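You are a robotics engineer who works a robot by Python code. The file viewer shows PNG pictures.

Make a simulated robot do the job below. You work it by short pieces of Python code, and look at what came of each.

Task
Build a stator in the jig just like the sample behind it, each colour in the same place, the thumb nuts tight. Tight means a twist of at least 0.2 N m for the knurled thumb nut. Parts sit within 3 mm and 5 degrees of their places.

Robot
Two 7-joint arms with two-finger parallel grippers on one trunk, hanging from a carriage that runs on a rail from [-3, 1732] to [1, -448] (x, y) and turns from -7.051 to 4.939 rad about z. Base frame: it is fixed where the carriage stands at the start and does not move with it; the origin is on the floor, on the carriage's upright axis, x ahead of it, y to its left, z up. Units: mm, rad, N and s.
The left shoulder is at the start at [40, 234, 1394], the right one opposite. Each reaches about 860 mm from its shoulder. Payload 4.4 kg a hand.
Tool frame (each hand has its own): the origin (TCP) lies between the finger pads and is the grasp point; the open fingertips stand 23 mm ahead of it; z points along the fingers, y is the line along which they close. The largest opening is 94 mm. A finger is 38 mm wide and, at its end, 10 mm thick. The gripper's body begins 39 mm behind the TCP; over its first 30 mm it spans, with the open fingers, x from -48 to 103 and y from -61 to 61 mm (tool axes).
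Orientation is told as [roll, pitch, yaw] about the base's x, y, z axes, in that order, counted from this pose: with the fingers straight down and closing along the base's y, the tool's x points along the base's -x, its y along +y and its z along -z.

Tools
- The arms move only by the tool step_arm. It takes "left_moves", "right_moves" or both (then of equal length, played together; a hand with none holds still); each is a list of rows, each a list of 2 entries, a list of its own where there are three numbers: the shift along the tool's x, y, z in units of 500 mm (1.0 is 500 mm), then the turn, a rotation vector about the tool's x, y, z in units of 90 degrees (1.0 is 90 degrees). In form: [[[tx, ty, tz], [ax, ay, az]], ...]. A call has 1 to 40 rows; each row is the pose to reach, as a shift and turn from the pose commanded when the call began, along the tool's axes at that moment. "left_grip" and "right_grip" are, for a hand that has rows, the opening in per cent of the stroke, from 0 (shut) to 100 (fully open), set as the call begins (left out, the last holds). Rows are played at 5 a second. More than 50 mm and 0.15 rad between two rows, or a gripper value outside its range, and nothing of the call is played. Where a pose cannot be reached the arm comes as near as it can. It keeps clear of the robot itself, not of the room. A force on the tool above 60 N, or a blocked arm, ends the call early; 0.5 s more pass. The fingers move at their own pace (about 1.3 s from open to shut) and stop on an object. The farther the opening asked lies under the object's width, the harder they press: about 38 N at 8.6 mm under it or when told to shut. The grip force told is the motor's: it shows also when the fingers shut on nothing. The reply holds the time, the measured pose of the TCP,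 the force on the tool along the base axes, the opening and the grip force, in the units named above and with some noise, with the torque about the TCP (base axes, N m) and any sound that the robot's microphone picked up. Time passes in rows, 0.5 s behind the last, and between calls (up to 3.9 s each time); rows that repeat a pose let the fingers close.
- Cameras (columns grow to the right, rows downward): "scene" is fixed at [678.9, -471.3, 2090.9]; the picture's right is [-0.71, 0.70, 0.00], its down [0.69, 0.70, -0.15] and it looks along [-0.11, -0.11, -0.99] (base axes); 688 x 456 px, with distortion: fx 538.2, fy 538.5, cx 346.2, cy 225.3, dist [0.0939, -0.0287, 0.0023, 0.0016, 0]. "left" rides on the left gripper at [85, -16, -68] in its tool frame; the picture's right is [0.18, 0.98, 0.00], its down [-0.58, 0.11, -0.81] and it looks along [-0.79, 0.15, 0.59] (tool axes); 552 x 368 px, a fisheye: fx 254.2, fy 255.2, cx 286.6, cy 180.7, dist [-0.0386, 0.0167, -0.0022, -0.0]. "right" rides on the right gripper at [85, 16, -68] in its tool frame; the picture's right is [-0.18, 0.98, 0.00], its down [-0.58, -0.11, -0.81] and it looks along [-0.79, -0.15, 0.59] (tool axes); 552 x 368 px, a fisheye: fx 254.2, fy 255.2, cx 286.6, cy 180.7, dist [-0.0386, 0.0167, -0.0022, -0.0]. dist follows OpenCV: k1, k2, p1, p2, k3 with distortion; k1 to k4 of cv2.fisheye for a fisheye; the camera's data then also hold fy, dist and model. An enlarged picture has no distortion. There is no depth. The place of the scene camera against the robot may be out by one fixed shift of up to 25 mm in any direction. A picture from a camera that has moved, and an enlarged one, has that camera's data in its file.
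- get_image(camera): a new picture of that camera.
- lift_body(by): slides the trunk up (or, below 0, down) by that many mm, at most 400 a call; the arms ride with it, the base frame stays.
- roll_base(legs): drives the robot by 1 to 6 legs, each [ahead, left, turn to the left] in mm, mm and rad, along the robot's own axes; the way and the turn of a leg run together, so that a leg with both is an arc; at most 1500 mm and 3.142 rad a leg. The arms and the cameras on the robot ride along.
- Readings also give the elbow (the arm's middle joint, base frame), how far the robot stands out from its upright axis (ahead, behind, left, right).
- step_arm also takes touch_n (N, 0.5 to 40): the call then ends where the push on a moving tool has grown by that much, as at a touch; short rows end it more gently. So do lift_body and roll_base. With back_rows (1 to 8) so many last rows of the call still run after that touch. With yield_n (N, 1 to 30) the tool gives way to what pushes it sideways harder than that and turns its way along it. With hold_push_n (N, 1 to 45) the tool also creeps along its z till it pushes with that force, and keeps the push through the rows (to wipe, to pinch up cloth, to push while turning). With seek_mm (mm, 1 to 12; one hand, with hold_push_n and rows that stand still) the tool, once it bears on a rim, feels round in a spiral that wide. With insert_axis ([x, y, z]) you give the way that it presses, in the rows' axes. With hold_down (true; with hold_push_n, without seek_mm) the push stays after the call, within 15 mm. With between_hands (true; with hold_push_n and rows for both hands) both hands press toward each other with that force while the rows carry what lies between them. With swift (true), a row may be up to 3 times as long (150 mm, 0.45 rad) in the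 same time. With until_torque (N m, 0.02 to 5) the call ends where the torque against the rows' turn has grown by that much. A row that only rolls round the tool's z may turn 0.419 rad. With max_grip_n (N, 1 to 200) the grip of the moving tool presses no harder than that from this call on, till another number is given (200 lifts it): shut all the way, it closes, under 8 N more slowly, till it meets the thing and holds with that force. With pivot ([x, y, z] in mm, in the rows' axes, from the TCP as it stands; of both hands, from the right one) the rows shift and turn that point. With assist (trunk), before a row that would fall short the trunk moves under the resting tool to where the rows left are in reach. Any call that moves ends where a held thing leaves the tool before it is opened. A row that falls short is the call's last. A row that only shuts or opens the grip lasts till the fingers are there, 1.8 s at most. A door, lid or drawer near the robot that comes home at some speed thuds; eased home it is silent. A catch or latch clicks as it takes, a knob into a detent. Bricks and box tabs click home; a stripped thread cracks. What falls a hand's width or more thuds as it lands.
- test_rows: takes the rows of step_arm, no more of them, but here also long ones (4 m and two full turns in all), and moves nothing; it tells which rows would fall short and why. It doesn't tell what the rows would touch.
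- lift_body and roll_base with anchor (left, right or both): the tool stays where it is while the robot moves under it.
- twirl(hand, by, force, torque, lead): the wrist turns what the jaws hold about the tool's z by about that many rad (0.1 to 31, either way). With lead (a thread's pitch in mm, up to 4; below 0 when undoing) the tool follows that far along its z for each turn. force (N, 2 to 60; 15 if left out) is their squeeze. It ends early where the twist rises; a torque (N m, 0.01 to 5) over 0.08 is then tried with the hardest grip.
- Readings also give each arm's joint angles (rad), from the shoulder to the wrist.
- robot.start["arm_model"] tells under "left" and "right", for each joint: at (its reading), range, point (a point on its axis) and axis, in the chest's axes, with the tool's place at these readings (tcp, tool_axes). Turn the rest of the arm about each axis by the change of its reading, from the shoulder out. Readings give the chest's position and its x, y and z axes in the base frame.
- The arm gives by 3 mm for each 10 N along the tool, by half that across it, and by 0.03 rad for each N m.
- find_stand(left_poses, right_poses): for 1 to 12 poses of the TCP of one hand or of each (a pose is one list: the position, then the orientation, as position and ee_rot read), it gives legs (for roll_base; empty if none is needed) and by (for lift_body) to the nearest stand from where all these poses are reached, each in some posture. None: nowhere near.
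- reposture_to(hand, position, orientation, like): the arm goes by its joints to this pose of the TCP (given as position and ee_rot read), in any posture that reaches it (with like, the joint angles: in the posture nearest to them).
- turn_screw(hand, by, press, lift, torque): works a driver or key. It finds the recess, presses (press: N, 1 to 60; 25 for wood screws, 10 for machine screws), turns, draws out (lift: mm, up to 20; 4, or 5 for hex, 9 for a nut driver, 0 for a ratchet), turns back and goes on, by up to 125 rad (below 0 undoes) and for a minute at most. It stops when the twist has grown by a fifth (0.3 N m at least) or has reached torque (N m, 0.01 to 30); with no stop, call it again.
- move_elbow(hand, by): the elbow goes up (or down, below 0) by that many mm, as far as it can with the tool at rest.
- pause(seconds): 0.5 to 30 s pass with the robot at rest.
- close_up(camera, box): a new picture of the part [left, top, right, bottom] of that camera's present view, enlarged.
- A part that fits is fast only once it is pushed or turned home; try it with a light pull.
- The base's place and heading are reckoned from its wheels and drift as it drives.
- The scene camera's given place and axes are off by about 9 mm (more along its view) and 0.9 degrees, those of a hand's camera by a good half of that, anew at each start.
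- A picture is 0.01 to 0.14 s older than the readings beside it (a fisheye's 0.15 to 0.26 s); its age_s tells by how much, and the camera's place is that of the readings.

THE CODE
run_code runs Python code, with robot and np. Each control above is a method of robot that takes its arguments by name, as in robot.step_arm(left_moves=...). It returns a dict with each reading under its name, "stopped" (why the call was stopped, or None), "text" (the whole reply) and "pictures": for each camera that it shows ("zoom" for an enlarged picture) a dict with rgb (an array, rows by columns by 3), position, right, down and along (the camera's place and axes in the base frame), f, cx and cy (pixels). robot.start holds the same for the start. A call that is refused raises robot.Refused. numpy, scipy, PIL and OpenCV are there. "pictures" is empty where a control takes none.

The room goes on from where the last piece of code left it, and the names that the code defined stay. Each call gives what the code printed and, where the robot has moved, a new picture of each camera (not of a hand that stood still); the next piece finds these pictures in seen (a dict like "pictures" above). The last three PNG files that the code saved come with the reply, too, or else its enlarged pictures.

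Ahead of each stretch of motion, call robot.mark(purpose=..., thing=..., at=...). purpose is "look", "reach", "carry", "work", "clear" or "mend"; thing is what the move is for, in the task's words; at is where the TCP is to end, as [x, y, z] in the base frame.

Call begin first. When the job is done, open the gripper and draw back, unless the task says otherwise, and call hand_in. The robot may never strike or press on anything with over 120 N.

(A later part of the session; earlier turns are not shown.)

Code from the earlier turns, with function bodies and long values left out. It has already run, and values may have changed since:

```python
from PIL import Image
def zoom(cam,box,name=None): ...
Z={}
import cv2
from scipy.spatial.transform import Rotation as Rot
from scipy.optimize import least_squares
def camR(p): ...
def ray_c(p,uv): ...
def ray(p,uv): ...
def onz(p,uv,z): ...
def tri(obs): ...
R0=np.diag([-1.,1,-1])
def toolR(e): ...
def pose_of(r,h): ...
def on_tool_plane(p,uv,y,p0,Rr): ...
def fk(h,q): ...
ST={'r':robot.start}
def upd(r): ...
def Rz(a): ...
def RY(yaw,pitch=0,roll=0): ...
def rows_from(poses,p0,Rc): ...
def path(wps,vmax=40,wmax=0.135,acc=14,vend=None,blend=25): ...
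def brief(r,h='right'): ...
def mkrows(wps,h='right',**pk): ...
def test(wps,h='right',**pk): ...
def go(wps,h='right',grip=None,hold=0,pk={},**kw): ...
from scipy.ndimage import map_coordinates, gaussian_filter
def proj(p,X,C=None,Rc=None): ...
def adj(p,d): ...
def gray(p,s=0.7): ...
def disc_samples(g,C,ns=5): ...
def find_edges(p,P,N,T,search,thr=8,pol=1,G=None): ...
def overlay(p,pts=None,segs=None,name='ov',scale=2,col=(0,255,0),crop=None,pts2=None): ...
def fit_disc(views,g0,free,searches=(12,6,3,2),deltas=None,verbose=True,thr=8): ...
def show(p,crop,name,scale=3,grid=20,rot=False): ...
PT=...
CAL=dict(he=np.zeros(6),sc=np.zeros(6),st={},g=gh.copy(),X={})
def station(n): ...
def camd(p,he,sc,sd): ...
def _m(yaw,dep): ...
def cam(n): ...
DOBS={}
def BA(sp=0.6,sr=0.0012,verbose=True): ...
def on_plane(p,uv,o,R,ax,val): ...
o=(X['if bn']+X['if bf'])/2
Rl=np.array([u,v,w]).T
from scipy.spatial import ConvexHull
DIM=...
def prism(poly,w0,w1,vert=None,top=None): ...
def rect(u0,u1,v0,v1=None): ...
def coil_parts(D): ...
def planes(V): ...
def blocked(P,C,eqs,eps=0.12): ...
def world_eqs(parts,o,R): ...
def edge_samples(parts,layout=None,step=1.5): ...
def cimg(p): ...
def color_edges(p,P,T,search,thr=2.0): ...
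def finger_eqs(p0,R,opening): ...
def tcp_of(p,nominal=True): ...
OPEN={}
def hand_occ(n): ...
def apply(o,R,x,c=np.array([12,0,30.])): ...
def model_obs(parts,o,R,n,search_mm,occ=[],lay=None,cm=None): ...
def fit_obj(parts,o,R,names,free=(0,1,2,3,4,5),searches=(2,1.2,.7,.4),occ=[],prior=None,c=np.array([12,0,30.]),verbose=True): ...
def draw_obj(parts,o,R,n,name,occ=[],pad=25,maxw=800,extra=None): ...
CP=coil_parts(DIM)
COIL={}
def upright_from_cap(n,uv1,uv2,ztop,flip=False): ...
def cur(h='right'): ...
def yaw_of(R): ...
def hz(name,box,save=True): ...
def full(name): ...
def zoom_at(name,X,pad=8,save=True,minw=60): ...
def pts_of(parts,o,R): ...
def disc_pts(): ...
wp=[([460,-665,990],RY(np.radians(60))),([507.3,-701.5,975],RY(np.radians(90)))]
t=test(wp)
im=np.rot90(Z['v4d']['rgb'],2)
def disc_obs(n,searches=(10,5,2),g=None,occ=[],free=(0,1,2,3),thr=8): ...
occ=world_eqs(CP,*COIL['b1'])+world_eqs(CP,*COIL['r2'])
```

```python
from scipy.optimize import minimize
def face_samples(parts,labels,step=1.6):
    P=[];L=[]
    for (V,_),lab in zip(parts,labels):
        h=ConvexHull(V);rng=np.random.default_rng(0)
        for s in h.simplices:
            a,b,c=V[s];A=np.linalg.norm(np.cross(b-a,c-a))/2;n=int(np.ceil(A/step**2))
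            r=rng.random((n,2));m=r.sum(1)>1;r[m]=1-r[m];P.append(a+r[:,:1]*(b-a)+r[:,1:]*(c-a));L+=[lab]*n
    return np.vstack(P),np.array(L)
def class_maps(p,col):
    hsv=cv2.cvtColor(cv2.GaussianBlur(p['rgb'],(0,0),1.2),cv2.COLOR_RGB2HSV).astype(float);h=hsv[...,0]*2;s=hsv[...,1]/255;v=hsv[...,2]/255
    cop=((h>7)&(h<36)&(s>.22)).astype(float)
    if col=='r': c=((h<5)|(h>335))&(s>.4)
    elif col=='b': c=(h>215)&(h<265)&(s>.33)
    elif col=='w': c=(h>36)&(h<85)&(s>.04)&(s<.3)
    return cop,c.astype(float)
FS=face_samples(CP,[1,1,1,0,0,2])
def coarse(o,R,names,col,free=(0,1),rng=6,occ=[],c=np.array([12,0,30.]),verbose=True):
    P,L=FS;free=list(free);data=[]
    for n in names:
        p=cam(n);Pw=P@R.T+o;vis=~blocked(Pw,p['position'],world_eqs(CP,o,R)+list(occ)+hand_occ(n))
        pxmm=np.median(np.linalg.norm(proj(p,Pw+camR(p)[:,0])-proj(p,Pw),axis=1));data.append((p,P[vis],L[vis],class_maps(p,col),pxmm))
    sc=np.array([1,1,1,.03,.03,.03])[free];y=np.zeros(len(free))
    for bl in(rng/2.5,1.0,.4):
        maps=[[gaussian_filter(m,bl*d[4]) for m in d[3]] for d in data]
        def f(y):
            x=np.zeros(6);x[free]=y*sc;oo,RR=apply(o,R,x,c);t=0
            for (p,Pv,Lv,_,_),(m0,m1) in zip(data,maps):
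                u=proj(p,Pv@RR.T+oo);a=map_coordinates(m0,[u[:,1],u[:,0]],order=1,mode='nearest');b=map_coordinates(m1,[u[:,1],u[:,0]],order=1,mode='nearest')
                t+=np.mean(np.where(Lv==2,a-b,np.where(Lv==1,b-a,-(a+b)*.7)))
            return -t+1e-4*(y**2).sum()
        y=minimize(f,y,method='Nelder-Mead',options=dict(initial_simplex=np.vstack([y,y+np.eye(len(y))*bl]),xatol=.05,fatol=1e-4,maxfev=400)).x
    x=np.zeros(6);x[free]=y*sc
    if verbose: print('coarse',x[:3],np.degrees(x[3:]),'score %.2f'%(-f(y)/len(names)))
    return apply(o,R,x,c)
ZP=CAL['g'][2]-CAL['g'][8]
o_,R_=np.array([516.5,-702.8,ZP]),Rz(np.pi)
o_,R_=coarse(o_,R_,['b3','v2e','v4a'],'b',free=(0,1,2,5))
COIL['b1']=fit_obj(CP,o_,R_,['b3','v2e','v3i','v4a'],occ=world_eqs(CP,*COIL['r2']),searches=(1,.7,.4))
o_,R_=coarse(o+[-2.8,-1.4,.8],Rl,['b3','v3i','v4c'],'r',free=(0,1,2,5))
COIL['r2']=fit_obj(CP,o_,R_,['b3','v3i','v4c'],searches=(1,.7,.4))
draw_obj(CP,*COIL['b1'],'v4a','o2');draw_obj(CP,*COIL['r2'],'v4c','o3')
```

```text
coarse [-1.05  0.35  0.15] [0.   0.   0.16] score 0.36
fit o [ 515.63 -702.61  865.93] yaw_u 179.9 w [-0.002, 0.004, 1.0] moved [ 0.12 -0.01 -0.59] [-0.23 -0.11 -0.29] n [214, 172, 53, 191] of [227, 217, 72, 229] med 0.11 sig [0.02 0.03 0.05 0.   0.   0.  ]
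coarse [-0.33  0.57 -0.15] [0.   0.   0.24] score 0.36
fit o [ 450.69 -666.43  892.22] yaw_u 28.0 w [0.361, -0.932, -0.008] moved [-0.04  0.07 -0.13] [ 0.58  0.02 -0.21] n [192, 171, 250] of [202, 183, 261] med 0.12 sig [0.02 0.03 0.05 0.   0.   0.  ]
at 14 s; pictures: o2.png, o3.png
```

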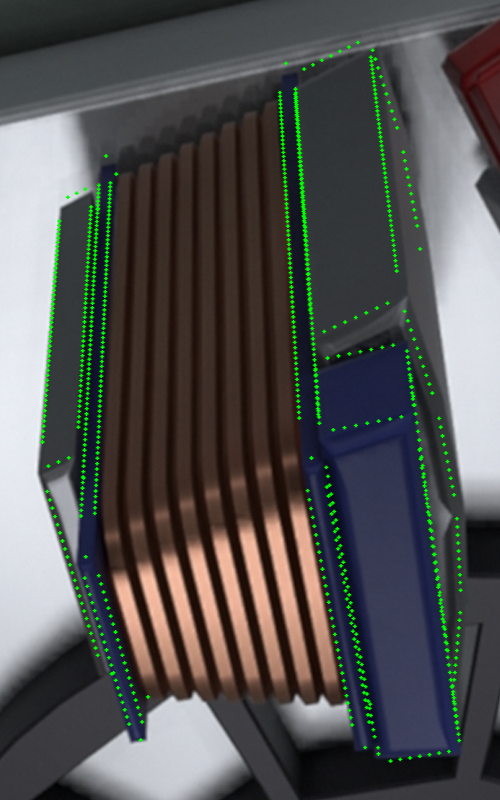

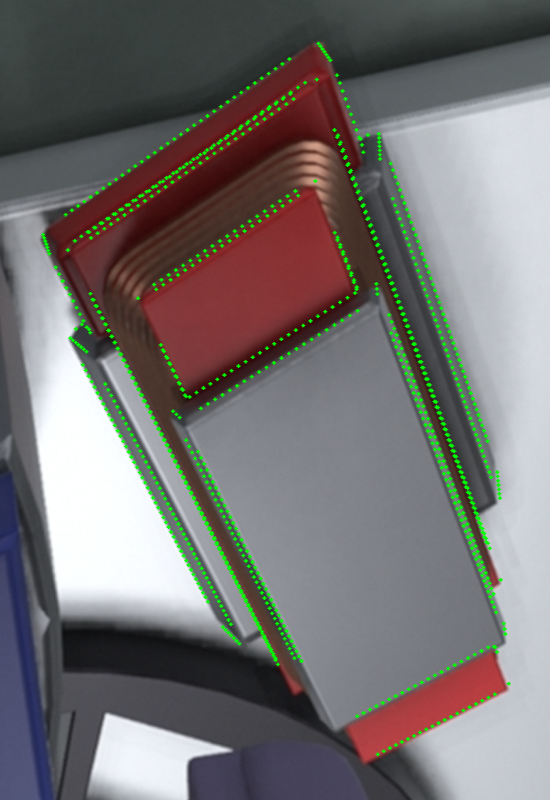

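```python
def fit_dims(items,keys,searches=(.7,.5,.35)):
    global DIM,CP,FS
    D=dict(DIM);poses=[(o.copy(),R.copy()) for o,R,_,_ in items];lay=edge_samples(coil_parts(D))[2];D0=dict(D)
    for s in searches:
        parts=coil_parts(D);ob=[[model_obs(parts,o,R,n,s,it[3],lay) for n in it[2]] for (o,R),it in zip(poses,items)]
        def res(x):
            DD=dict(D);DD.update({k:D[k]+v for k,v in zip(keys,x)});P=edge_samples(coil_parts(DD),lay)[0];out=[np.array([DD[k]-D0[k] for k in keys])/1.0]
            for i,((o,R),obi) in enumerate(zip(poses,ob)):
                oo,RR=apply(o,R,x[len(keys)+6*i:len(keys)+6*i+6])
                for p,_,e,nn,ok,wt,pxmm,_ in obi:
                    d=((proj(p,P[ok]@RR.T+oo)-e[ok])*nn[ok]).sum(1)/pxmm;k=.2;out.append(np.sign(d)*np.sqrt(np.log1p((d/k)**2))*k/.25*np.sqrt(wt[ok]))
            return np.concatenate(out)
        x=least_squares(res,np.zeros(len(keys)+6*len(items)),x_scale=np.r_[[1]*len(keys),[1,1,1,.03,.03,.03]*len(items)],max_nfev=15).x
        D.update({k:D[k]+v for k,v in zip(keys,x)});poses=[apply(o,R,x[len(keys)+6*i:len(keys)+6*i+6]) for i,(o,R) in enumerate(poses)]
    DIM=D;CP=coil_parts(D);FS=face_samples(CP,[1,1,1,0,0,2]);print({k:round(float(v),2) for k,v in D.items()});return poses
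ps=fit_dims([(*COIL['b1'],['b3','v2e','v3i','v4a'],world_eqs(CP,*COIL['r2'])),(*COIL['r2'],['b3','v3i','v4c'],[])],list(DIM))
COIL['b1'],COIL['r2']=ps
for o_,R_ in ps: print(o_,R_.round(3).tolist())
def tool_plane(n,uv,ax,val):
    p0,R=tcp_of(Z[n]);return on_plane(adj(Z[n],CAL['he']),uv,p0,R,ax,val)
for n,y,uvs in[('f2',-47,[(362,92),(463,236),(228,412),(415,466)]),('f3',47,[(98,102),(68,262),(238,412),(135,492)]),('v3b',-27.55,[(107,212),(180,352),(25,495),(158,545)]),('v4b',-23.45,[(68,405),(50,545),(0,265)])]:
    for uv in uvs: print(n,tool_plane(n,uv,1,y))
```

```text
{'H': 57.53, 'ti': 1.44, 'vi': 7.9, 'uo0': 16.2, 'uo1': 17.72, 'vo': 12.23, 'uc0': 17.82, 'uc1': 24.45, 'vc': 13.91, 'wc': 48.85, 'us': -2.85, 'vs': 9.09, 'vs1': 9.88, 'w0': 8.39, 'w1': 47.34, 'uy0': 17.91, 'vy0': 14.52, 'uy1': 24.79, 'vy1': 16.39, 'uyc': 25.31}
[ 515.72 -702.45  865.24] [[-1.0, -0.008, 0.001], [0.008, -1.0, 0.002], [0.001, 0.002, 1.0]]
[ 450.73 -666.32  892.41] [[0.058, 0.931, 0.36], [0.032, 0.359, -0.933], [-0.998, 0.065, -0.009]]
f2 [ 17.   -47.    19.43]
f2 [-18.69 -47.    18.72]
f2 [ 19.4  -47.   -32.59]
f2 [-19.21 -47.   -24.55]
f3 [18.36 47.   17.24]
f3 [-16.67  47.    18.49]
f3 [ 20.37  47.   -33.28]
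f3 [-18.69  47.   -24.34]
v3b [ 17.64 -27.55  18.69]
v3b [-19.12 -27.55  17.63]
v3b [ 20.67 -27.55 -32.45]
v3b [-19.72 -27.55 -22.71]
v4b [-17.96 -23.45  18.35]
v4b [-16.59 -23.45  -7.42]
v4b [ 11.82 -23.45  19.04]
at 14 s; pictures: none, as the robot has not moved
```

```python
hz('v4g',[320,95,400,175])
for n,uvs in[('f3',[(98,102),(122,98),(140,93),(165,96),(180,110),(225,192),(250,194),(360,383),(262,398)]),('f2',[(362,92),(335,93),(310,99),(298,115),(255,205),(225,225),(150,402)]),('v4b',[(367,177),(393,171),(410,167),(440,168),(458,182),(490,287),(513,290)])]:
    for uv in uvs: print(n,uv,tool_plane(n,uv,0,18.5))
```

```text
f3 (98, 102) [18.5  46.94 17.06]
f3 (122, 98) [18.5  50.11 17.11]
f3 (140, 93) [18.5  52.59 17.57]
f3 (165, 96) [18.5  55.41 16.12]
f3 (180, 110) [18.5  56.32 12.82]
f3 (225, 192) [18.5  56.55 -3.05]
f3 (250, 194) [18.5  59.02 -3.92]
f3 (360, 383) [ 18.5   59.46 -30.43]
f3 (262, 398) [ 18.5   50.48 -31.04]
f2 (362, 92) [ 18.5  -45.62  17.56]
f2 (335, 93) [ 18.5  -50.16  18.29]
f2 (310, 99) [ 18.5  -54.07  17.83]
f2 (298, 115) [ 18.5  -54.98  14.67]
f2 (255, 205) [ 18.5  -55.76  -2.04]
f2 (225, 225) [ 18.5  -59.09  -4.89]
f2 (150, 402) [ 18.5  -58.5  -29.97]
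v4b (367, 177) [18.5  24.44 16.89]
v4b (393, 171) [18.5  27.47 17.23]
v4b (410, 167) [18.5  29.45 17.47]
v4b (440, 168) [18.5  32.68 16.46]
v4b (458, 182) [18.5  34.18 13.58]
v4b (490, 287) [18.5  34.38 -3.11]
v4b (513, 290) [18.5  36.46 -3.94]
at 14 s; pictures: v4g.png
```

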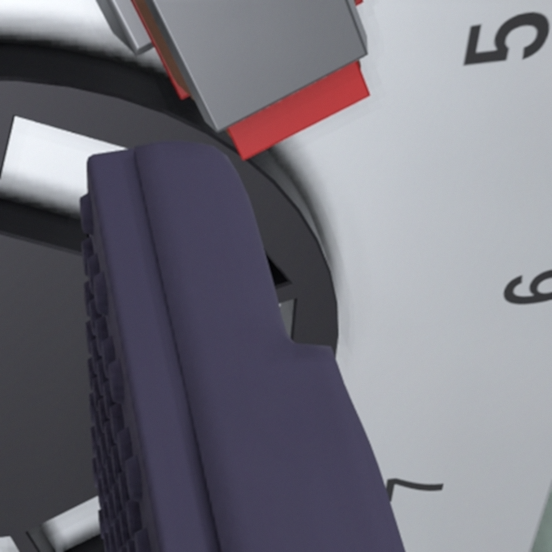

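```python
TIP=19.5
ZP=865.7
o_,R_=COIL['b1']; pg=o_+R_@[12.2,0,0]; pg[2]=ZP+49+TIP; print(pg)
robot.mark(purpose='reach',thing='blue coil on the jig plate',at=pg.tolist())
go([(pg,RY(np.radians(89.6)))],pk=dict(acc=9,vend=5)); print(cur()[0],yaw_of(cur()[1]))
zoom_at('v5a',pts_of(CP,*COIL['b1']),pad=25)
o5,R5=fit_obj(CP,*COIL['b1'],['v5a'],free=(0,1,5),searches=(1.5,1,.5)); draw_obj(CP,o5,R5,'v5a','o1')
```

```text
[ 503.52 -702.35  934.2 ]
t 15.2 stop: None | pos [505.3, -702.2, 932.4] rot [-0.002, 0.004, 1.566] F [-0.8, 0.2, -0.1] T [0.0, 0.01, -0.03] open 46.9 gf 0.0 
  q [-0.33, 1.819, -0.538, 2.129, 1.257, -0.716, -0.288] elbow [414.8, -888.2, 1350.7] chest [0.5, -444.4, 1283.9]
   ["right joints allow a turn about the tool's z of: [3.316, -5.411]"]
[ 504.46 -702.96  933.58] [-0.07  0.16 89.74]
fit o [ 515.83 -701.93  865.24] yaw_u 177.7 w [0.001, 0.002, 1.0] moved [0.12 0.91 0.  ] [ 0.    0.   -1.88] n [202] of [231] med 0.14 sig [0.04 0.13 0.  ]
at 15 s; pictures: scene, right, v5a.png, o1.png
```

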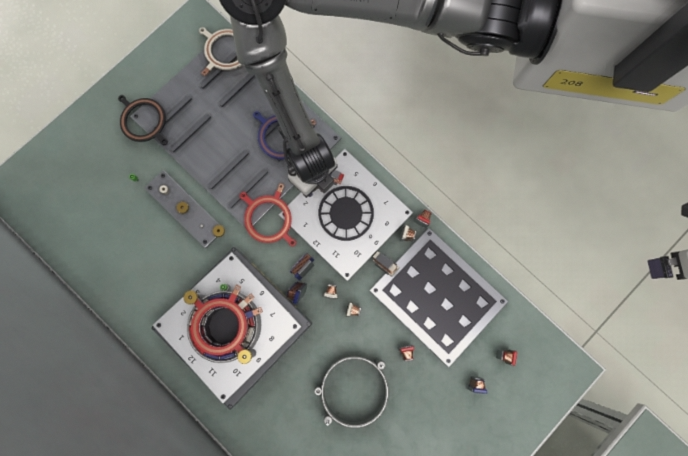

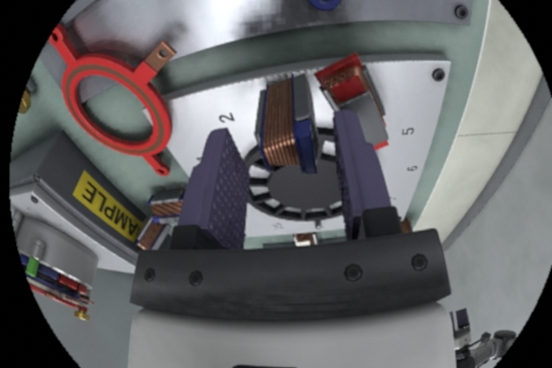

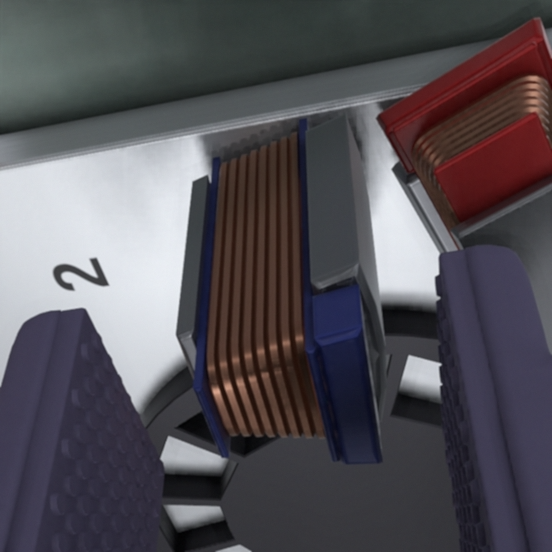

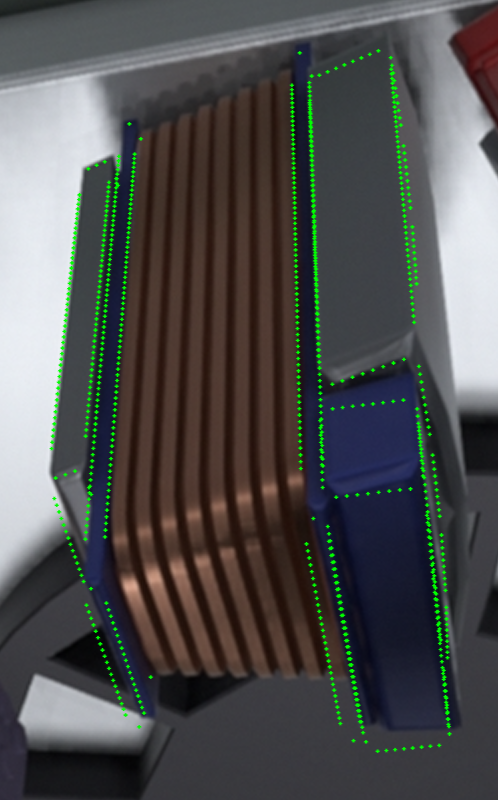

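```python
def grip(pct,n=1,h='right',**kw):
    r=upd(robot.step_arm(**{h+'_moves':[[[0,0,0],[0,0,0]]]*n,h+'_grip':float(pct)},**kw)); brief(r,h); return r
grip(0); print(cur()[0],yaw_of(cur()[1]))
zoom_at('v6a',pts_of(CP,*COIL['b1']),pad=15)
o5,R5=fit_obj(CP,*COIL['b1'],['v6a'],searches=(1.5,1,.5,.35)); draw_obj(CP,o5,R5,'v6a','o1')
```

```text
t 16.4 stop: None | pos [504.8, -702.4, 933.7] rot [-0.003, 0.006, 1.572] F [-0.1, 0.6, 1.7] T [0.01, -0.02, 0.0] open 23.8 gf 37.8 
  q [-0.328, 1.82, -0.539, 2.131, 1.255, -0.714, -0.29] elbow [418.1, -888.2, 1347.5] chest [0.6, -444.5, 1283.9]
   ["right joints allow a turn about the tool's z of: [3.316, -5.411]"]
[ 504.75 -702.96  934.11] [-0.2   0.24 90.06]
fit o [ 514.89 -704.74  868.04] yaw_u -177.4 w [0.016, 0.007, 1.0] moved [-0.38 -2.81  2.97] [-0.22  0.85  3.09] n [147] of [155] med 0.08 sig [0.09 0.25 0.44 0.01 0.   0.01]
at 16 s; pictures: scene, right, v6a.png, o1.png
```

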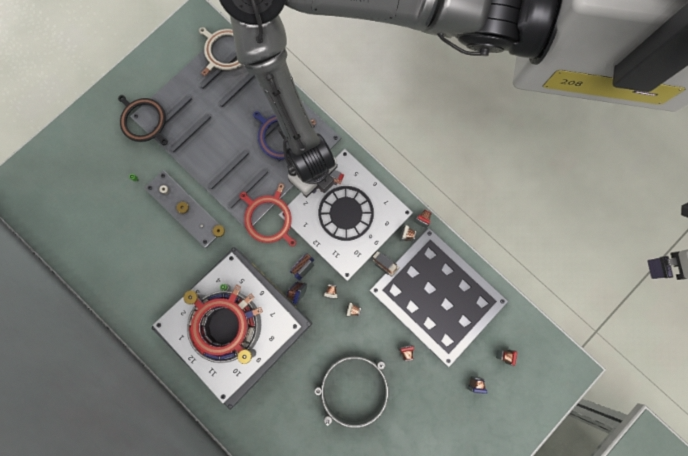

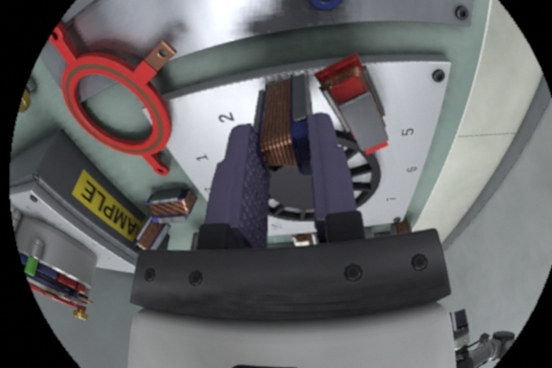

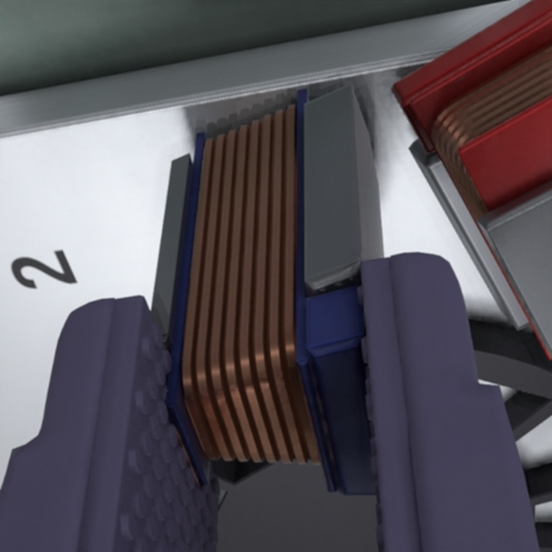

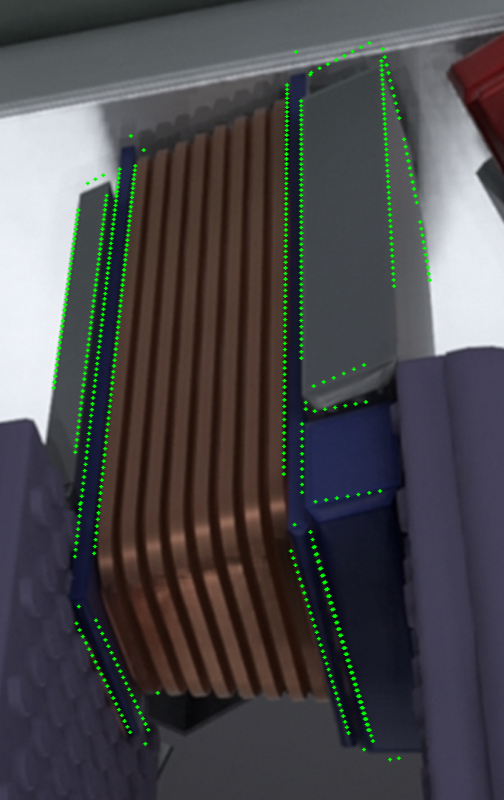

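```python
o_=np.array([516.6,-702.4,865.3]);R_=Rz(np.pi)
draw_obj(CP,o_,R_,'v6a','o1')
o5,R5=fit_obj(CP,o_,R_,['v6a'],free=(0,1,2),searches=(1,.5,.35)); draw_obj(CP,o5,R5,'v6a','o2')
hz('v6b',[405,45,470,105]); 
print(proj(cam('v6b'),CAL['X']['j45']))
```

```text
fit o [ 516.49 -702.28  865.27] yaw_u 180.0 w [0.0, 0.0, 1.0] moved [-0.11  0.12 -0.03] [0. 0. 0.] n [130] of [143] med 0.09 sig [0.07 0.28 0.34]
[[240.21 327.54]]
at 16 s; pictures: o1.png, o2.png, v6b.png
```

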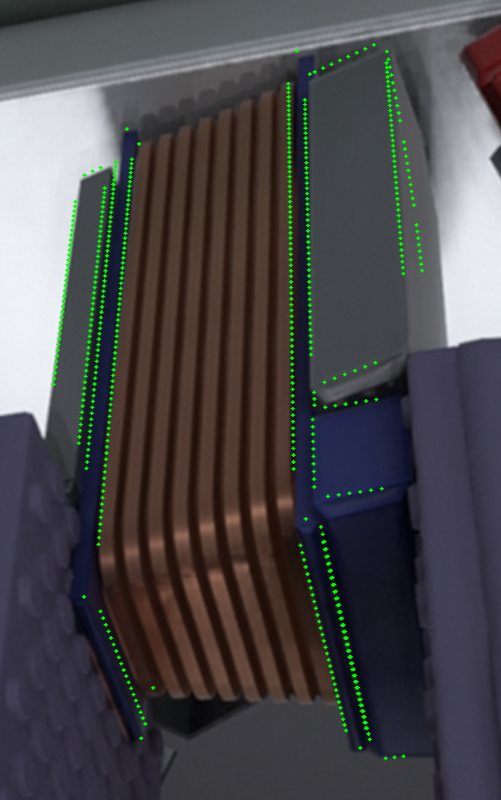

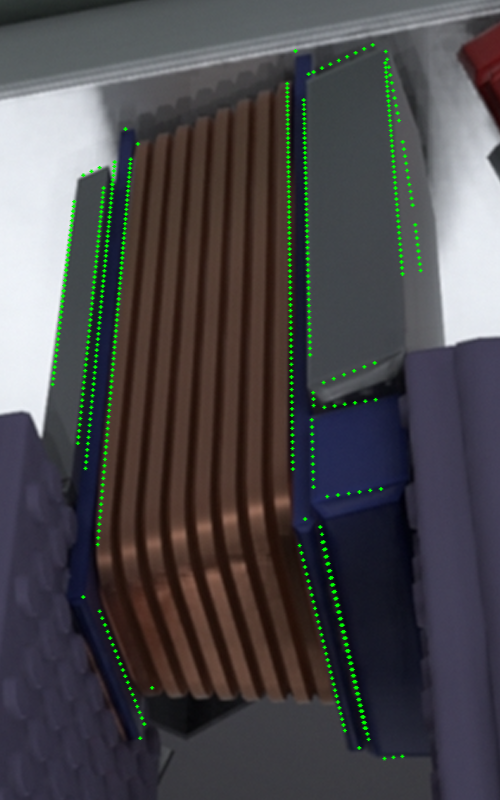

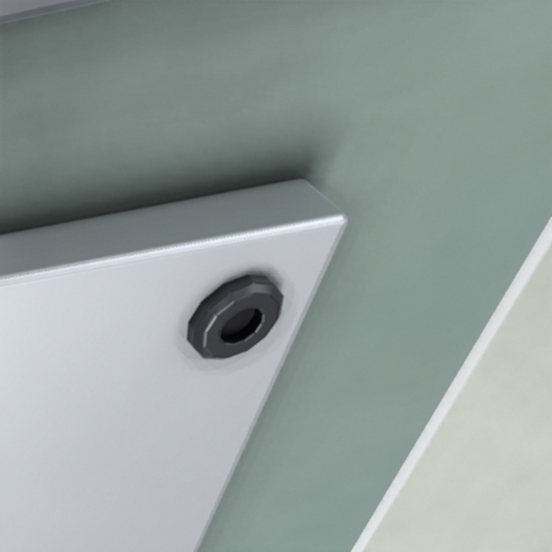

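```python
def rel(o,R,pose=None):
    p0,Rt=pose or cur(); return Rt.T@(o-p0),Rt.T@R
def tcp_for(o,R,hold): 
    Rt=R@hold[1].T; return o-Rt@hold[0],Rt
def held(hold,pose=None):
    p0,Rt=pose or cur(); return p0+Rt@hold[0],Rt@hold[1]
A_IN=37.95
def pocket(k,dz=0,du=0,dv=0,g=None):
    g=CAL['g'] if g is None else g; R=Rz(g[3]-k*np.pi/6); return np.array([g[0],g[1],g[2]-8.3+dz])+R@[A_IN+du,dv,0],R
HOLD=rel(np.array([516.5,-702.35,865.3]),Rz(np.radians(180.05)));print(HOLD[0],HOLD[1])
PLACED={}
p0,Rt=cur()
pA,RA=tcp_for(*pocket(5,dz=14),HOLD)
wp=[(p0+[0,0,32],Rt),(np.r_[492,-655,p0[2]+42],RY(np.radians(108))),(pA+[0,0,18],RA),(pA,RA)]
t=test(wp,blend=14)
if 'short' not in t['text']:
    robot.mark(purpose='carry',thing='blue coil to pocket 5',at=pA.tolist())
    go(wp,hold=1,pk=dict(blend=14,acc=10,vend=5)); print(cur()[0],yaw_of(cur()[1]),'aim',pA)
    oh,Rh=held(HOLD)
    zoom_at('v7a',np.vstack([pts_of(CP,oh,Rh),pts_of(CP,*pocket(5))]),pad=15); zoom_at('v7b',disc_pts())
    draw_obj(CP,oh,Rh,'v7a','o1',pad=80)
```

```text
[ -0.88 -11.51  68.84] [[-0.  1.  0.]
 [ 1.  0. -0.]
 [-0.  0. -1.]]
7 rows: every row is in reach
t 18.8 stop: None | pos [458.9, -630.8, 947.6] rot [-0.005, 0.002, 2.087] F [-0.2, 0.3, -2.3] T [-0.02, 0.01, 0.0] open 23.8 gf 38.1 
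  q [-0.641, 1.749, -0.11, 2.323, 1.1, -0.934, -0.524] elbow [427.0, -886.4, 1311.9] chest [0.2, -445.8, 1281.9]
   ["right joints allow a turn about the tool's z of: [3.491, -3.84]"]
[ 458.09 -632.1   948.27] [ -0.18   0.06 119.55] aim [ 458.82 -631.59  948.32]
at 19 s; pictures: scene, right, v7a.png, v7b.png, o1.png
```

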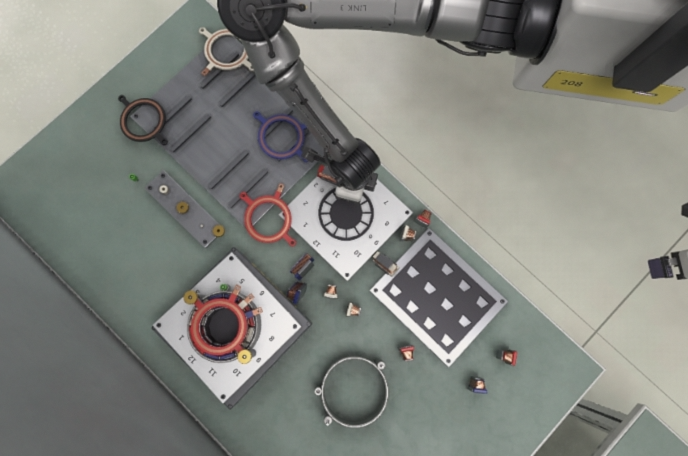

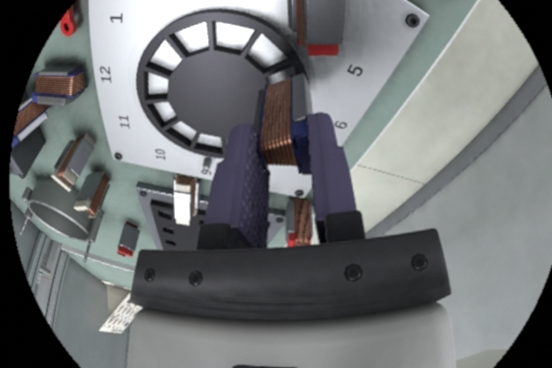

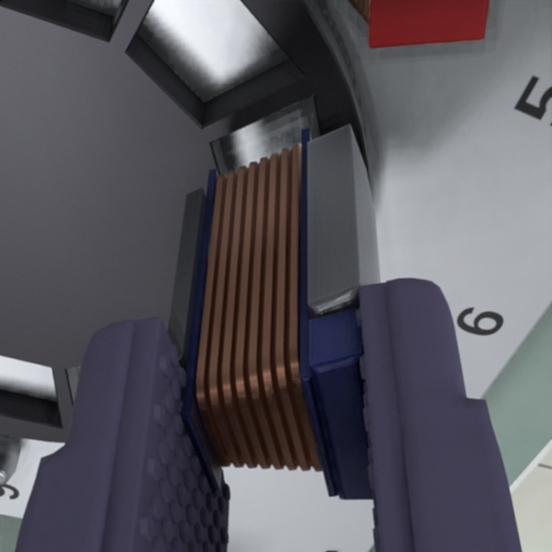

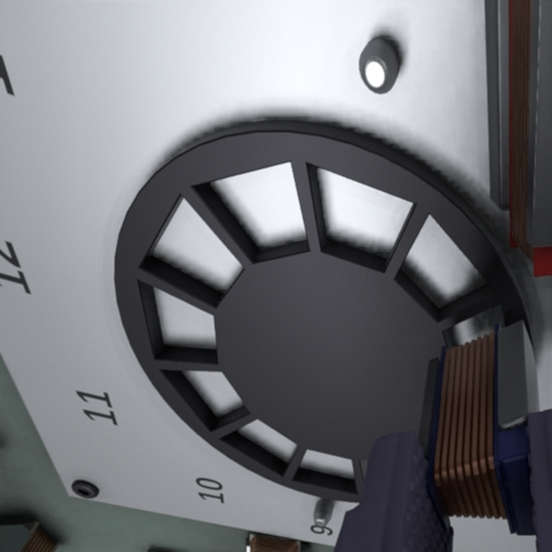

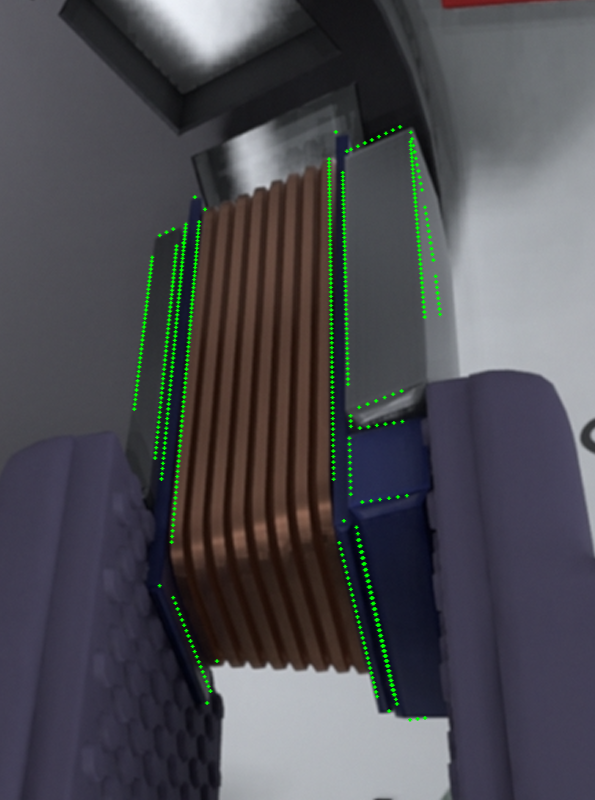

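```python
occ=world_eqs(CP,oh,Rh)+world_eqs(CP,*COIL['r2'])
g7=disc_obs('v7b',searches=(10,6,3,2),occ=occ)
PT['j1011'].append(('v7b',(84,490)));PT['pin3'].append(('v7b',(374,74)));PT['j45'].append(('v6b',(240,326)))
sol=BA(sp=0.3,sr=0.001)
g7=disc_obs('v7b',searches=(3,2),occ=occ)
def pocket_segs(g,ks=range(12),z=0):
    t15=np.tan(np.pi/12);c15=np.cos(np.pi/12);wi=g[4]*t15-g[6]/2/c15;wo=g[5]*t15-g[6]/2/c15
    poly=np.array([[g[4],-wi,z],[g[5],-wo,z],[g[5],wo,z],[g[4],wi,z]]);out=[]
    for k in ks:
        pl=poly@Rz(g[3]-k*np.pi/6).T+g[:3]; out+=[(pl[i],pl[(i+1)%4]) for i in range(4)]
    return out
overlay(Z['v7a'],segs=[proj(cam('v7a'),np.array(s)) for s in pocket_segs(CAL['g'],[4,5])],name='o1',scale=3,crop=(110,0,400,260))
print({k:v for k,v in CAL['X'].items() if k[0] in 'jp'})
```

```text
v7b disc [500.12, -607.29, 871.744, -0.006] d [-1.53 -0.91 -2.07] n 123 med 0.03
he tool xyz [ 2.81 -0.68  0.41] rot mrad [6.01 4.57 1.95] +- [0.53 2.41 1.79] [1.01 2.32 1.77]
scene [-1.02 11.9  -4.34] [12.3  17.61 17.28]
g [501.636, -607.266, 872.041, 0.005, 37.553, 56.413, 3.665, 63.869, 7.489] +- [0.25 0.25 3.  ]
  st [ 351.1 -609.7 1206.7] [-0.26  0.27  0.02] [0.83 0.65 0.84]
  st [ 350.6 -610.5 1097.6] [-0.13  0.26 -0.35] [ 1.03  0.42 -0.77]
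  st [ 332.5 -657.1 1035.4] [ 0.47 -0.46  0.13] [-0.68 -0.59 -0.25]
  st [ 491.1 -787.2 1042.1] [-0.15 -0.16 -0.62] [-0.77  0.27 -0.39]
  st [ 488.7 -788.  1001.9] [-0.09 -0.19 -0.06] [-0.14 -0.    0.21]
  st [ 486.1 -714.2 1015.8] [0.17 0.26 0.88] [ 1.03 -0.97  0.45]
v7b disc [501.742, -607.045, 871.74, 0.003] d [ 0.11  0.22 -0.3 ] n 125 med 0.02
{'j78': array([ 400.92, -507.55,  865.87]), 'j1011': array([ 601.17, -506.68,  866.01]), 'j45': array([ 402.05, -707.64,  866.98]), 'pin9': array([ 501.  , -529.35,  875.95]), 'pin3': array([ 502.02, -684.94,  875.2 ])}
at 19 s; pictures: o1.png
```

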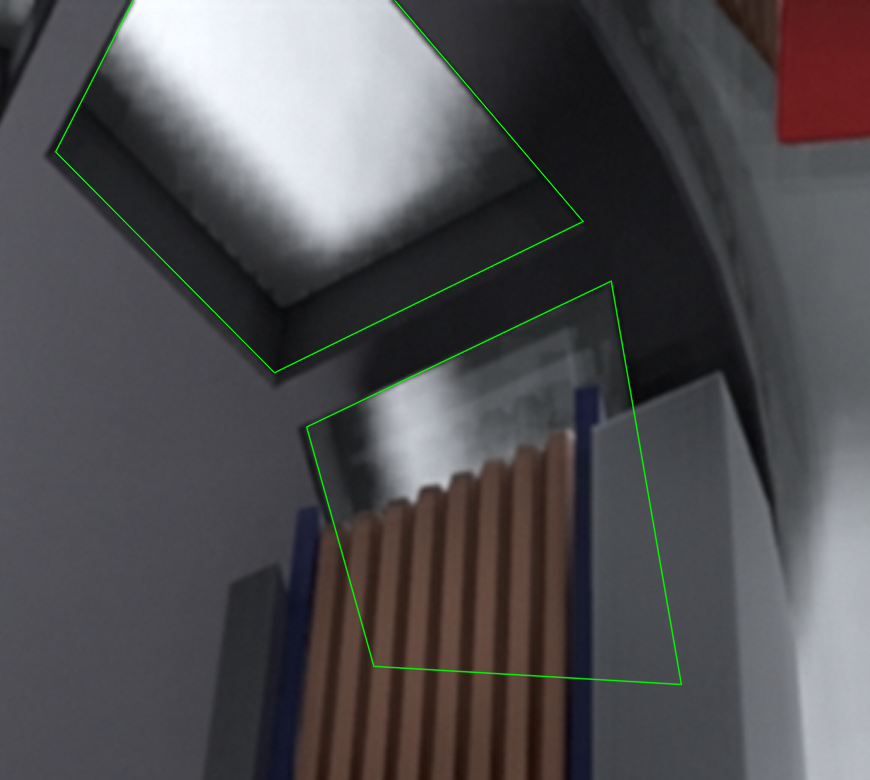

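```python
def disc_obs(n,searches=(10,5,2),g=None,occ=[],free=(0,1,2,3),thr=6,store=True):
    p=cam(n);g=np.array(CAL['g'] if g is None else g,float);free=list(free);G=gray(p);occ=list(occ)+hand_occ(n)
    for s in searches:
        P,N,T,vis=disc_samples(g,p['position']);d=p['position']-P;d/=np.linalg.norm(d,axis=1)[:,None]
        e,nn,ok=find_edges(p,P,N,T,s,G=G,thr=thr);ok&=~blocked(P,p['position'],occ,eps=-0.8)&((d*N).sum(1)<-0.03)
        # the floor must be what lies behind the edge
        fl=P[:240]-d[:240]*(8/d[:240,2])[:,None];rel_=fl[:,:2]-g[:2];a=g[3]-np.repeat(np.arange(12),20)*np.pi/6
        uu=rel_[:,0]*np.cos(a)+rel_[:,1]*np.sin(a);vv=-rel_[:,0]*np.sin(a)+rel_[:,1]*np.cos(a)
        ok[:240]&=(uu>g[4])&(uu<g[5])&(np.abs(vv)<uu*np.tan(np.pi/12)-g[6]/2)
        def res(x):
            gg=g.copy();gg[free]=x;P=disc_samples(gg,p['position'])[0];return (((proj(p,P)-e)*nn).sum(1))[ok]
        sol=least_squares(res,g[free],loss='cauchy',f_scale=max(.4,s/5),x_scale='jac');g[free]=sol.x
    print(n,'disc',g[:4].round(3).tolist(),'d',(g-CAL['g'])[:3],'n',ok.sum(),'med %.2f'%np.median(np.abs(sol.fun)))
    if store: DOBS[n]=(e,nn,ok,np.zeros(len(ok),bool))
    return g
OCC={'v4b':world_eqs(CP,*COIL['b1'])+world_eqs(CP,*COIL['r2']),'v7b':occ}
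for n in list(DOBS): disc_obs(n,searches=(4,2),occ=OCC.get(n,[]))
sol=BA(sp=0.4,sr=0.001)
print({k:v for k,v in CAL['X'].items() if k[0] in 'jp'})
ZP=CAL['g'][2]-8
o_,R_=coarse(np.array([515.7,-703.4,ZP]),Rz(np.pi),['b3','v2e','v4a'],'b',free=(0,1,2,5))
COIL['b1']=fit_obj(CP,o_,R_,['b3','v2e','v3i','v4a'],occ=world_eqs(CP,*COIL['r2']),searches=(1,.7,.4))
o_,R_=coarse(*COIL['r2'],['b3','v3i','v4c'],'r',free=(0,1,2,5))
COIL['r2']=fit_obj(CP,o_,R_,['b3','v3i','v4c'],searches=(1,.7,.4))
```

```text
a1 disc [501.709, -607.212, 872.33, 0.005] d [0.07 0.05 0.29] n 130 med 0.01
v1a disc [501.618, -607.219, 871.901, 0.004] d [-0.02  0.05 -0.14] n 158 med 0.02
v2a disc [501.565, -607.317, 872.011, 0.005] d [-0.07 -0.05 -0.03] n 151 med 0.01
v2b disc [501.536, -607.207, 872.347, 0.005] d [-0.1   0.06  0.31] n 73 med 0.24
v3a disc [501.592, -607.214, 872.118, 0.004] d [-0.04  0.05  0.08] n 38 med 0.03
v3b disc [501.654, -607.242, 872.015, 0.004] d [ 0.02  0.02 -0.03] n 92 med 0.01
v4b disc [501.681, -607.071, 871.949, 0.005] d [ 0.05  0.2  -0.09] n 67 med 0.18
v7b disc [501.729, -607.035, 871.751, 0.004] d [ 0.09  0.23 -0.29] n 87 med 0.05
code25:28: RuntimeWarning: invalid value encountered in sqrt
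  sig=np.sqrt(np.diag(np.linalg.pinv(sol.jac.T@sol.jac)))
he tool xyz [ 2.82 -0.53  0.22] rot mrad [5.62 3.95 1.95] +- [0.64 2.42 1.82] [1.29 2.77 2.14]
scene [-1.16 11.56 -4.36] [12.13 17.72 17.76]
g [501.618, -607.273, 872.341, 0.004, 37.558, 56.367, 3.729, 63.854, -1538838.772] +- [0.32 0.32 3.02]
  st [ 351.1 -609.7 1206.7] [-0.3   0.32  0.01] [0.53 0.43 0.86]
  st [ 350.6 -610.5 1097.6] [-0.14  0.29 -0.38] [ 0.78  0.13 -0.82]
  st [ 332.5 -657.1 1035.4] [ 0.52 -0.52  0.16] [-0.44 -0.27 -0.23]
  st [ 491.1 -787.2 1042.1] [-0.2  -0.17 -0.68] [-0.57  0.15 -0.24]
  st [ 488.7 -788.  1001.9] [-0.09 -0.22 -0.08] [-0.09 -0.01  0.14]
  st [ 486.1 -714.2 1015.8] [0.21 0.3  0.97] [ 0.64 -0.63  0.36]
{'j78': array([ 400.99, -507.58,  866.17]), 'j1011': array([ 601.17, -506.8 ,  866.4 ]), 'j45': array([ 402.05, -707.63,  867.22]), 'pin9': array([ 501.  , -529.41,  876.3 ]), 'pin3': array([ 501.97, -684.95,  875.55])}
coarse [ 0.42 -0.19  0.67] [0.   0.   1.07] score 0.33
fit o [ 516.56 -703.53  864.27] yaw_u 180.0 w [-0.002, 0.002, 1.0] moved [ 0.38  0.13 -0.76] [-0.11 -0.12 -1.1 ] n [203, 184, 86, 227] of [216, 220, 98, 233] med 0.10 sig [0.02 0.03 0.04 0.   0.   0.  ]
coarse [ 0.44 -1.42 -1.27] [0.   0.   0.54] score 0.35
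fit o [ 450.91 -667.84  891.06] yaw_u 24.8 w [0.368, -0.93, -0.004] moved [ 0.   -0.06  0.08] [-0.28 -0.17 -0.07] n [207, 176, 243] of [213, 188, 253] med 0.10 sig [0.02 0.03 0.04 0.   0.   0.  ]
at 19 s; pictures: none, as the robot has not moved
```

```python
CAL['g'][8]=8.0
def truepose(n):
    """TCP pose that goes with picture n, with its station correction"""
    return tcp_of(camd(Z[n],np.zeros(6),None,CAL['st'].get(station(n))))
o5,R5=fit_obj(CP,np.array([517.3,-703.53,864.3]),Rz(np.pi),['v6a'],free=(0,),searches=(1,.5,.35))
HOLD=rel(o5,R5,truepose('v6a'));print(HOLD[0],HOLD[1].round(4).tolist())
oh,Rh=held(HOLD,truepose('v7a'))
o6,R6=fit_obj(CP,oh,Rh,['v7a'],free=(0,1,2),searches=(.7,.5,.35),prior=[.3,.3,.3,1,1,1])
def in_pocket(o,R,k,g=None):
    op,Rp=pocket(k,g=g); d=Rp.T@(o-op); e=np.degrees(Rot.from_matrix(Rp.T@R).as_rotvec()); print('vs pocket',k,'du,dv,dz',d,'deg',e); return d,e
def pocket(k,dz=0,du=0,dv=0,g=None):
    g=CAL['g'] if g is None else g; R=Rz(g[3]-k*np.pi/6); return np.array([g[0],g[1],g[2]-8.0+dz])+R@[A_IN+du,dv,0],R
A_IN=38.1
g7=disc_obs('v7b',searches=(3,2),occ=occ)
in_pocket(oh,Rh,5,g7);in_pocket(o6,R6,5,g7)
draw_obj(CP,oh,Rh,'v7a','o1',pad=80)
```

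```text
fit o [ 517.42 -703.53  864.3 ] yaw_u 180.0 w [0.0, 0.0, 1.0] moved [0.12 0.   0.  ] [0. 0. 0.] n [142] of [154] med 0.11 sig [0.03]
[  0.07 -12.52  69.77] [[-0.0012, 1.0, 0.0042], [1.0, 0.0012, -0.0035], [-0.0035, 0.0042, -1.0]]
fit o [ 469.58 -625.37  879.57] yaw_u -150.5 w [0.001, -0.003, 1.0] moved [0.08 0.23 0.05] [0. 0. 0.] n [131] of [145] med 0.08 sig [0.05 0.15 0.19]
v7b disc [501.707, -607.128, 872.11, 0.003] d [ 0.09  0.15 -0.23] n 86 med 0.03
vs pocket 5 du,dv,dz [-0.97 -0.23 15.41] deg [-0.2   0.03 -0.69]
vs pocket 5 du,dv,dz [-1.16 -0.39 15.46] deg [-0.2   0.03 -0.69]
at 19 s; pictures: o1.png
```

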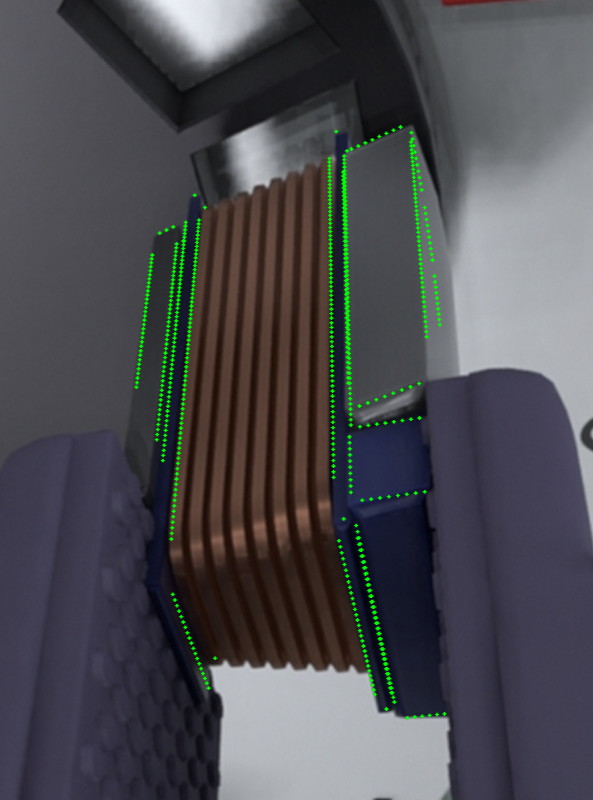

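```python
def obj_rows(onow,Rnow,pose,targets):
    hold=rel(onow,Rnow,pose); return rows_from([tcp_for(o,R,hold) for o,R in targets],*pose)
def play(rows,h='right',grip=None,**kw):
    a={h+'_moves':rows}
    if grip is not None: a[h+'_grip']=float(grip)
    r=upd(robot.step_arm(**a,**kw)); brief(r,h); return r
om=(oh+o6)/2
tg=[pocket(5,dz=z,g=g7) for z in(12.5,10,8,6,3,0.5,-1.2)]
rows=obj_rows(om,Rh,truepose('v7a'),tg)
robot.mark(purpose='carry',thing='blue coil into pocket 5',at=tcp_for(*pocket(5),HOLD)[0].tolist())
play(rows,touch_n=4); print(cur()[0],yaw_of(cur()[1]))
oh,Rh=held(HOLD); in_pocket(oh,Rh,5)
zoom_at('v8a',pts_of(CP,oh,Rh),pad=25); zoom_at('v8b',disc_pts(),save=False)
g8=disc_obs('v8b',searches=(6,3,2),occ=world_eqs(CP,oh,Rh)+world_eqs(CP,*COIL['r2']),store=False); in_pocket(oh,Rh,5,g8)
```

```text
t 20.9 stop: stopped in row 7 (right hand): the force on the tool changed by as much as was asked; the commanded pose now lies on the row's line, as far along as the tool got | pos [457.4, -630.9, 934.6] rot [-0.008, 0.009, 2.101] F [1.6, 0.4, -3.1] T [0.03, -0.06, -0.01] open 23.8 gf 38.3 
  q [-0.792, 1.731, 0.014, 2.307, 1.054, -0.937, -0.518] elbow [426.5, -880.7, 1299.5] chest [0.4, -445.8, 1281.8]
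   ["right joints allow a turn about the tool's z of: [3.491, -4.014]", "stopped in row 7 (right hand): the force on the tool changed by as much as was asked; the commanded pose now lies on the row's line, as far along as the tool got"]
[ 457.8  -630.49  934.52] [ -0.43   0.47 120.37]
vs pocket 5 du,dv,dz [-1.59 -1.4   0.51] deg [0.23 0.23 0.06]
v8b disc [502.264, -605.424, 872.514, 0.004] d [0.65 1.85 0.17] n 80 med 0.02
vs pocket 5 du,dv,dz [-0.1  -0.1   0.34] deg [0.23 0.23 0.1 ]
at 21 s; pictures: scene, right, v8a.png
```

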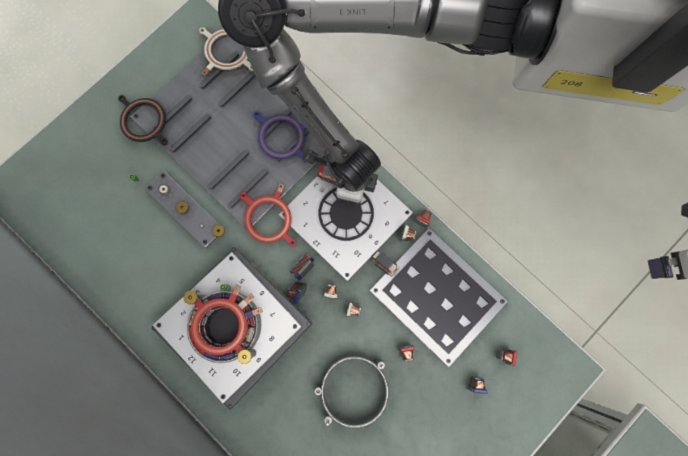

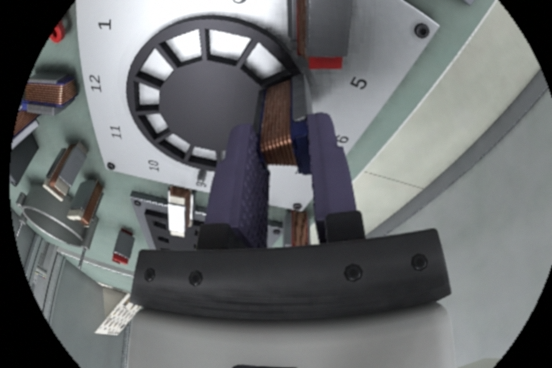

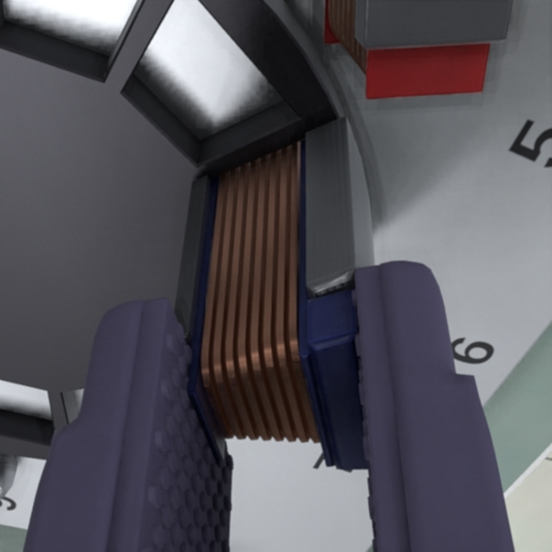

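```python
Z['b4']=zoom('scene',[285,125,399,215],'b4'); print(cur()[0])
for n,a,b in[('blue ear near',(419,168),(371,484)),('blue tab',(434,66),(172,294)),('blue ear far',(275,43),(33,412))]: print(n,tri([(cam('a9'),a),(cam('v3g'),b)]))
def pose_from_pts(loc,X):
    loc=np.array(loc,float);X=np.array(X);H=(loc-loc.mean(0)).T@(X-X.mean(0));u,s,vt=np.linalg.svd(H);R=vt.T@np.diag([1,1,np.linalg.det(vt.T@u.T)])@u.T;return X.mean(0)-R@loc.mean(0),R
X=[tri([(cam('a3'),a),(cam('v2c'),b)])[0] for a,b in[((200,282),(183,205)),((176,310),(148,261)),((273,333),(331,288)),((248,366),(291,338))]]
print(np.array(X))
d=DIM;o_,R_=pose_from_pts([[d['us'],-9.1,8.4],[d['us'],9.1,8.4],[d['us'],-9.1,47.3],[d['us'],9.1,47.3]],X);print(o_,R_)
if R_[2,0]>0: o_,R_=pose_from_pts([[d['us'],9.1,8.4],[d['us'],-9.1,8.4],[d['us'],9.1,47.3],[d['us'],-9.1,47.3]],X)
o_,R_=coarse(o_,R_,['a3','v2c'],'w',free=range(6),rng=3)
COIL['w5']=fit_obj(CP,o_,R_,['a3','v2c'],searches=(1,.7,.4));print(COIL['w5'][1])
draw_obj(CP,*COIL['w5'],'v2c','o1');draw_obj(CP,*COIL['w5'],'a3','o2')
```

```text
[ 457.8  -630.49  934.52]
blue ear near (array([ 474.18, -763.4 ,  872.99]), [np.float64(0.8715813417869879), np.float64(0.8715813417870583)])
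blue tab (array([ 403.45, -817.81,  868.  ]), [np.float64(0.9581761135731345), np.float64(0.9581761135731512)])
blue ear far (array([ 481.12, -920.63,  872.96]), [np.float64(0.20178199394524074), np.float64(0.20178199394525703)])
[[ 514.9  -486.89  877.61]
 [ 531.28 -486.34  880.53]
 [ 511.36 -450.37  892.88]
 [ 528.98 -448.68  893.42]]
[ 523.58 -495.05  878.92] [[-0.07  0.99 -0.08]
 [-0.36  0.05  0.93]
 [ 0.93  0.09  0.35]]
coarse [-0.38 -0.59  0.33] [-1.19  3.68  0.62] score 0.34
fit o [ 523.67 -493.81  875.37] yaw_u 89.3 w [-0.057, 0.949, 0.31] moved [-0.12 -0.28 -0.12] [-1.76  0.35 -0.41] n [252, 178] of [259, 196] med 0.14 sig [0.03 0.04 0.07 0.   0.   0.  ]
[[ 0.   -1.   -0.06]
 [ 0.31 -0.05  0.95]
 [-0.95 -0.02  0.31]]
at 21 s; pictures: b4.png, o1.png, o2.png
```

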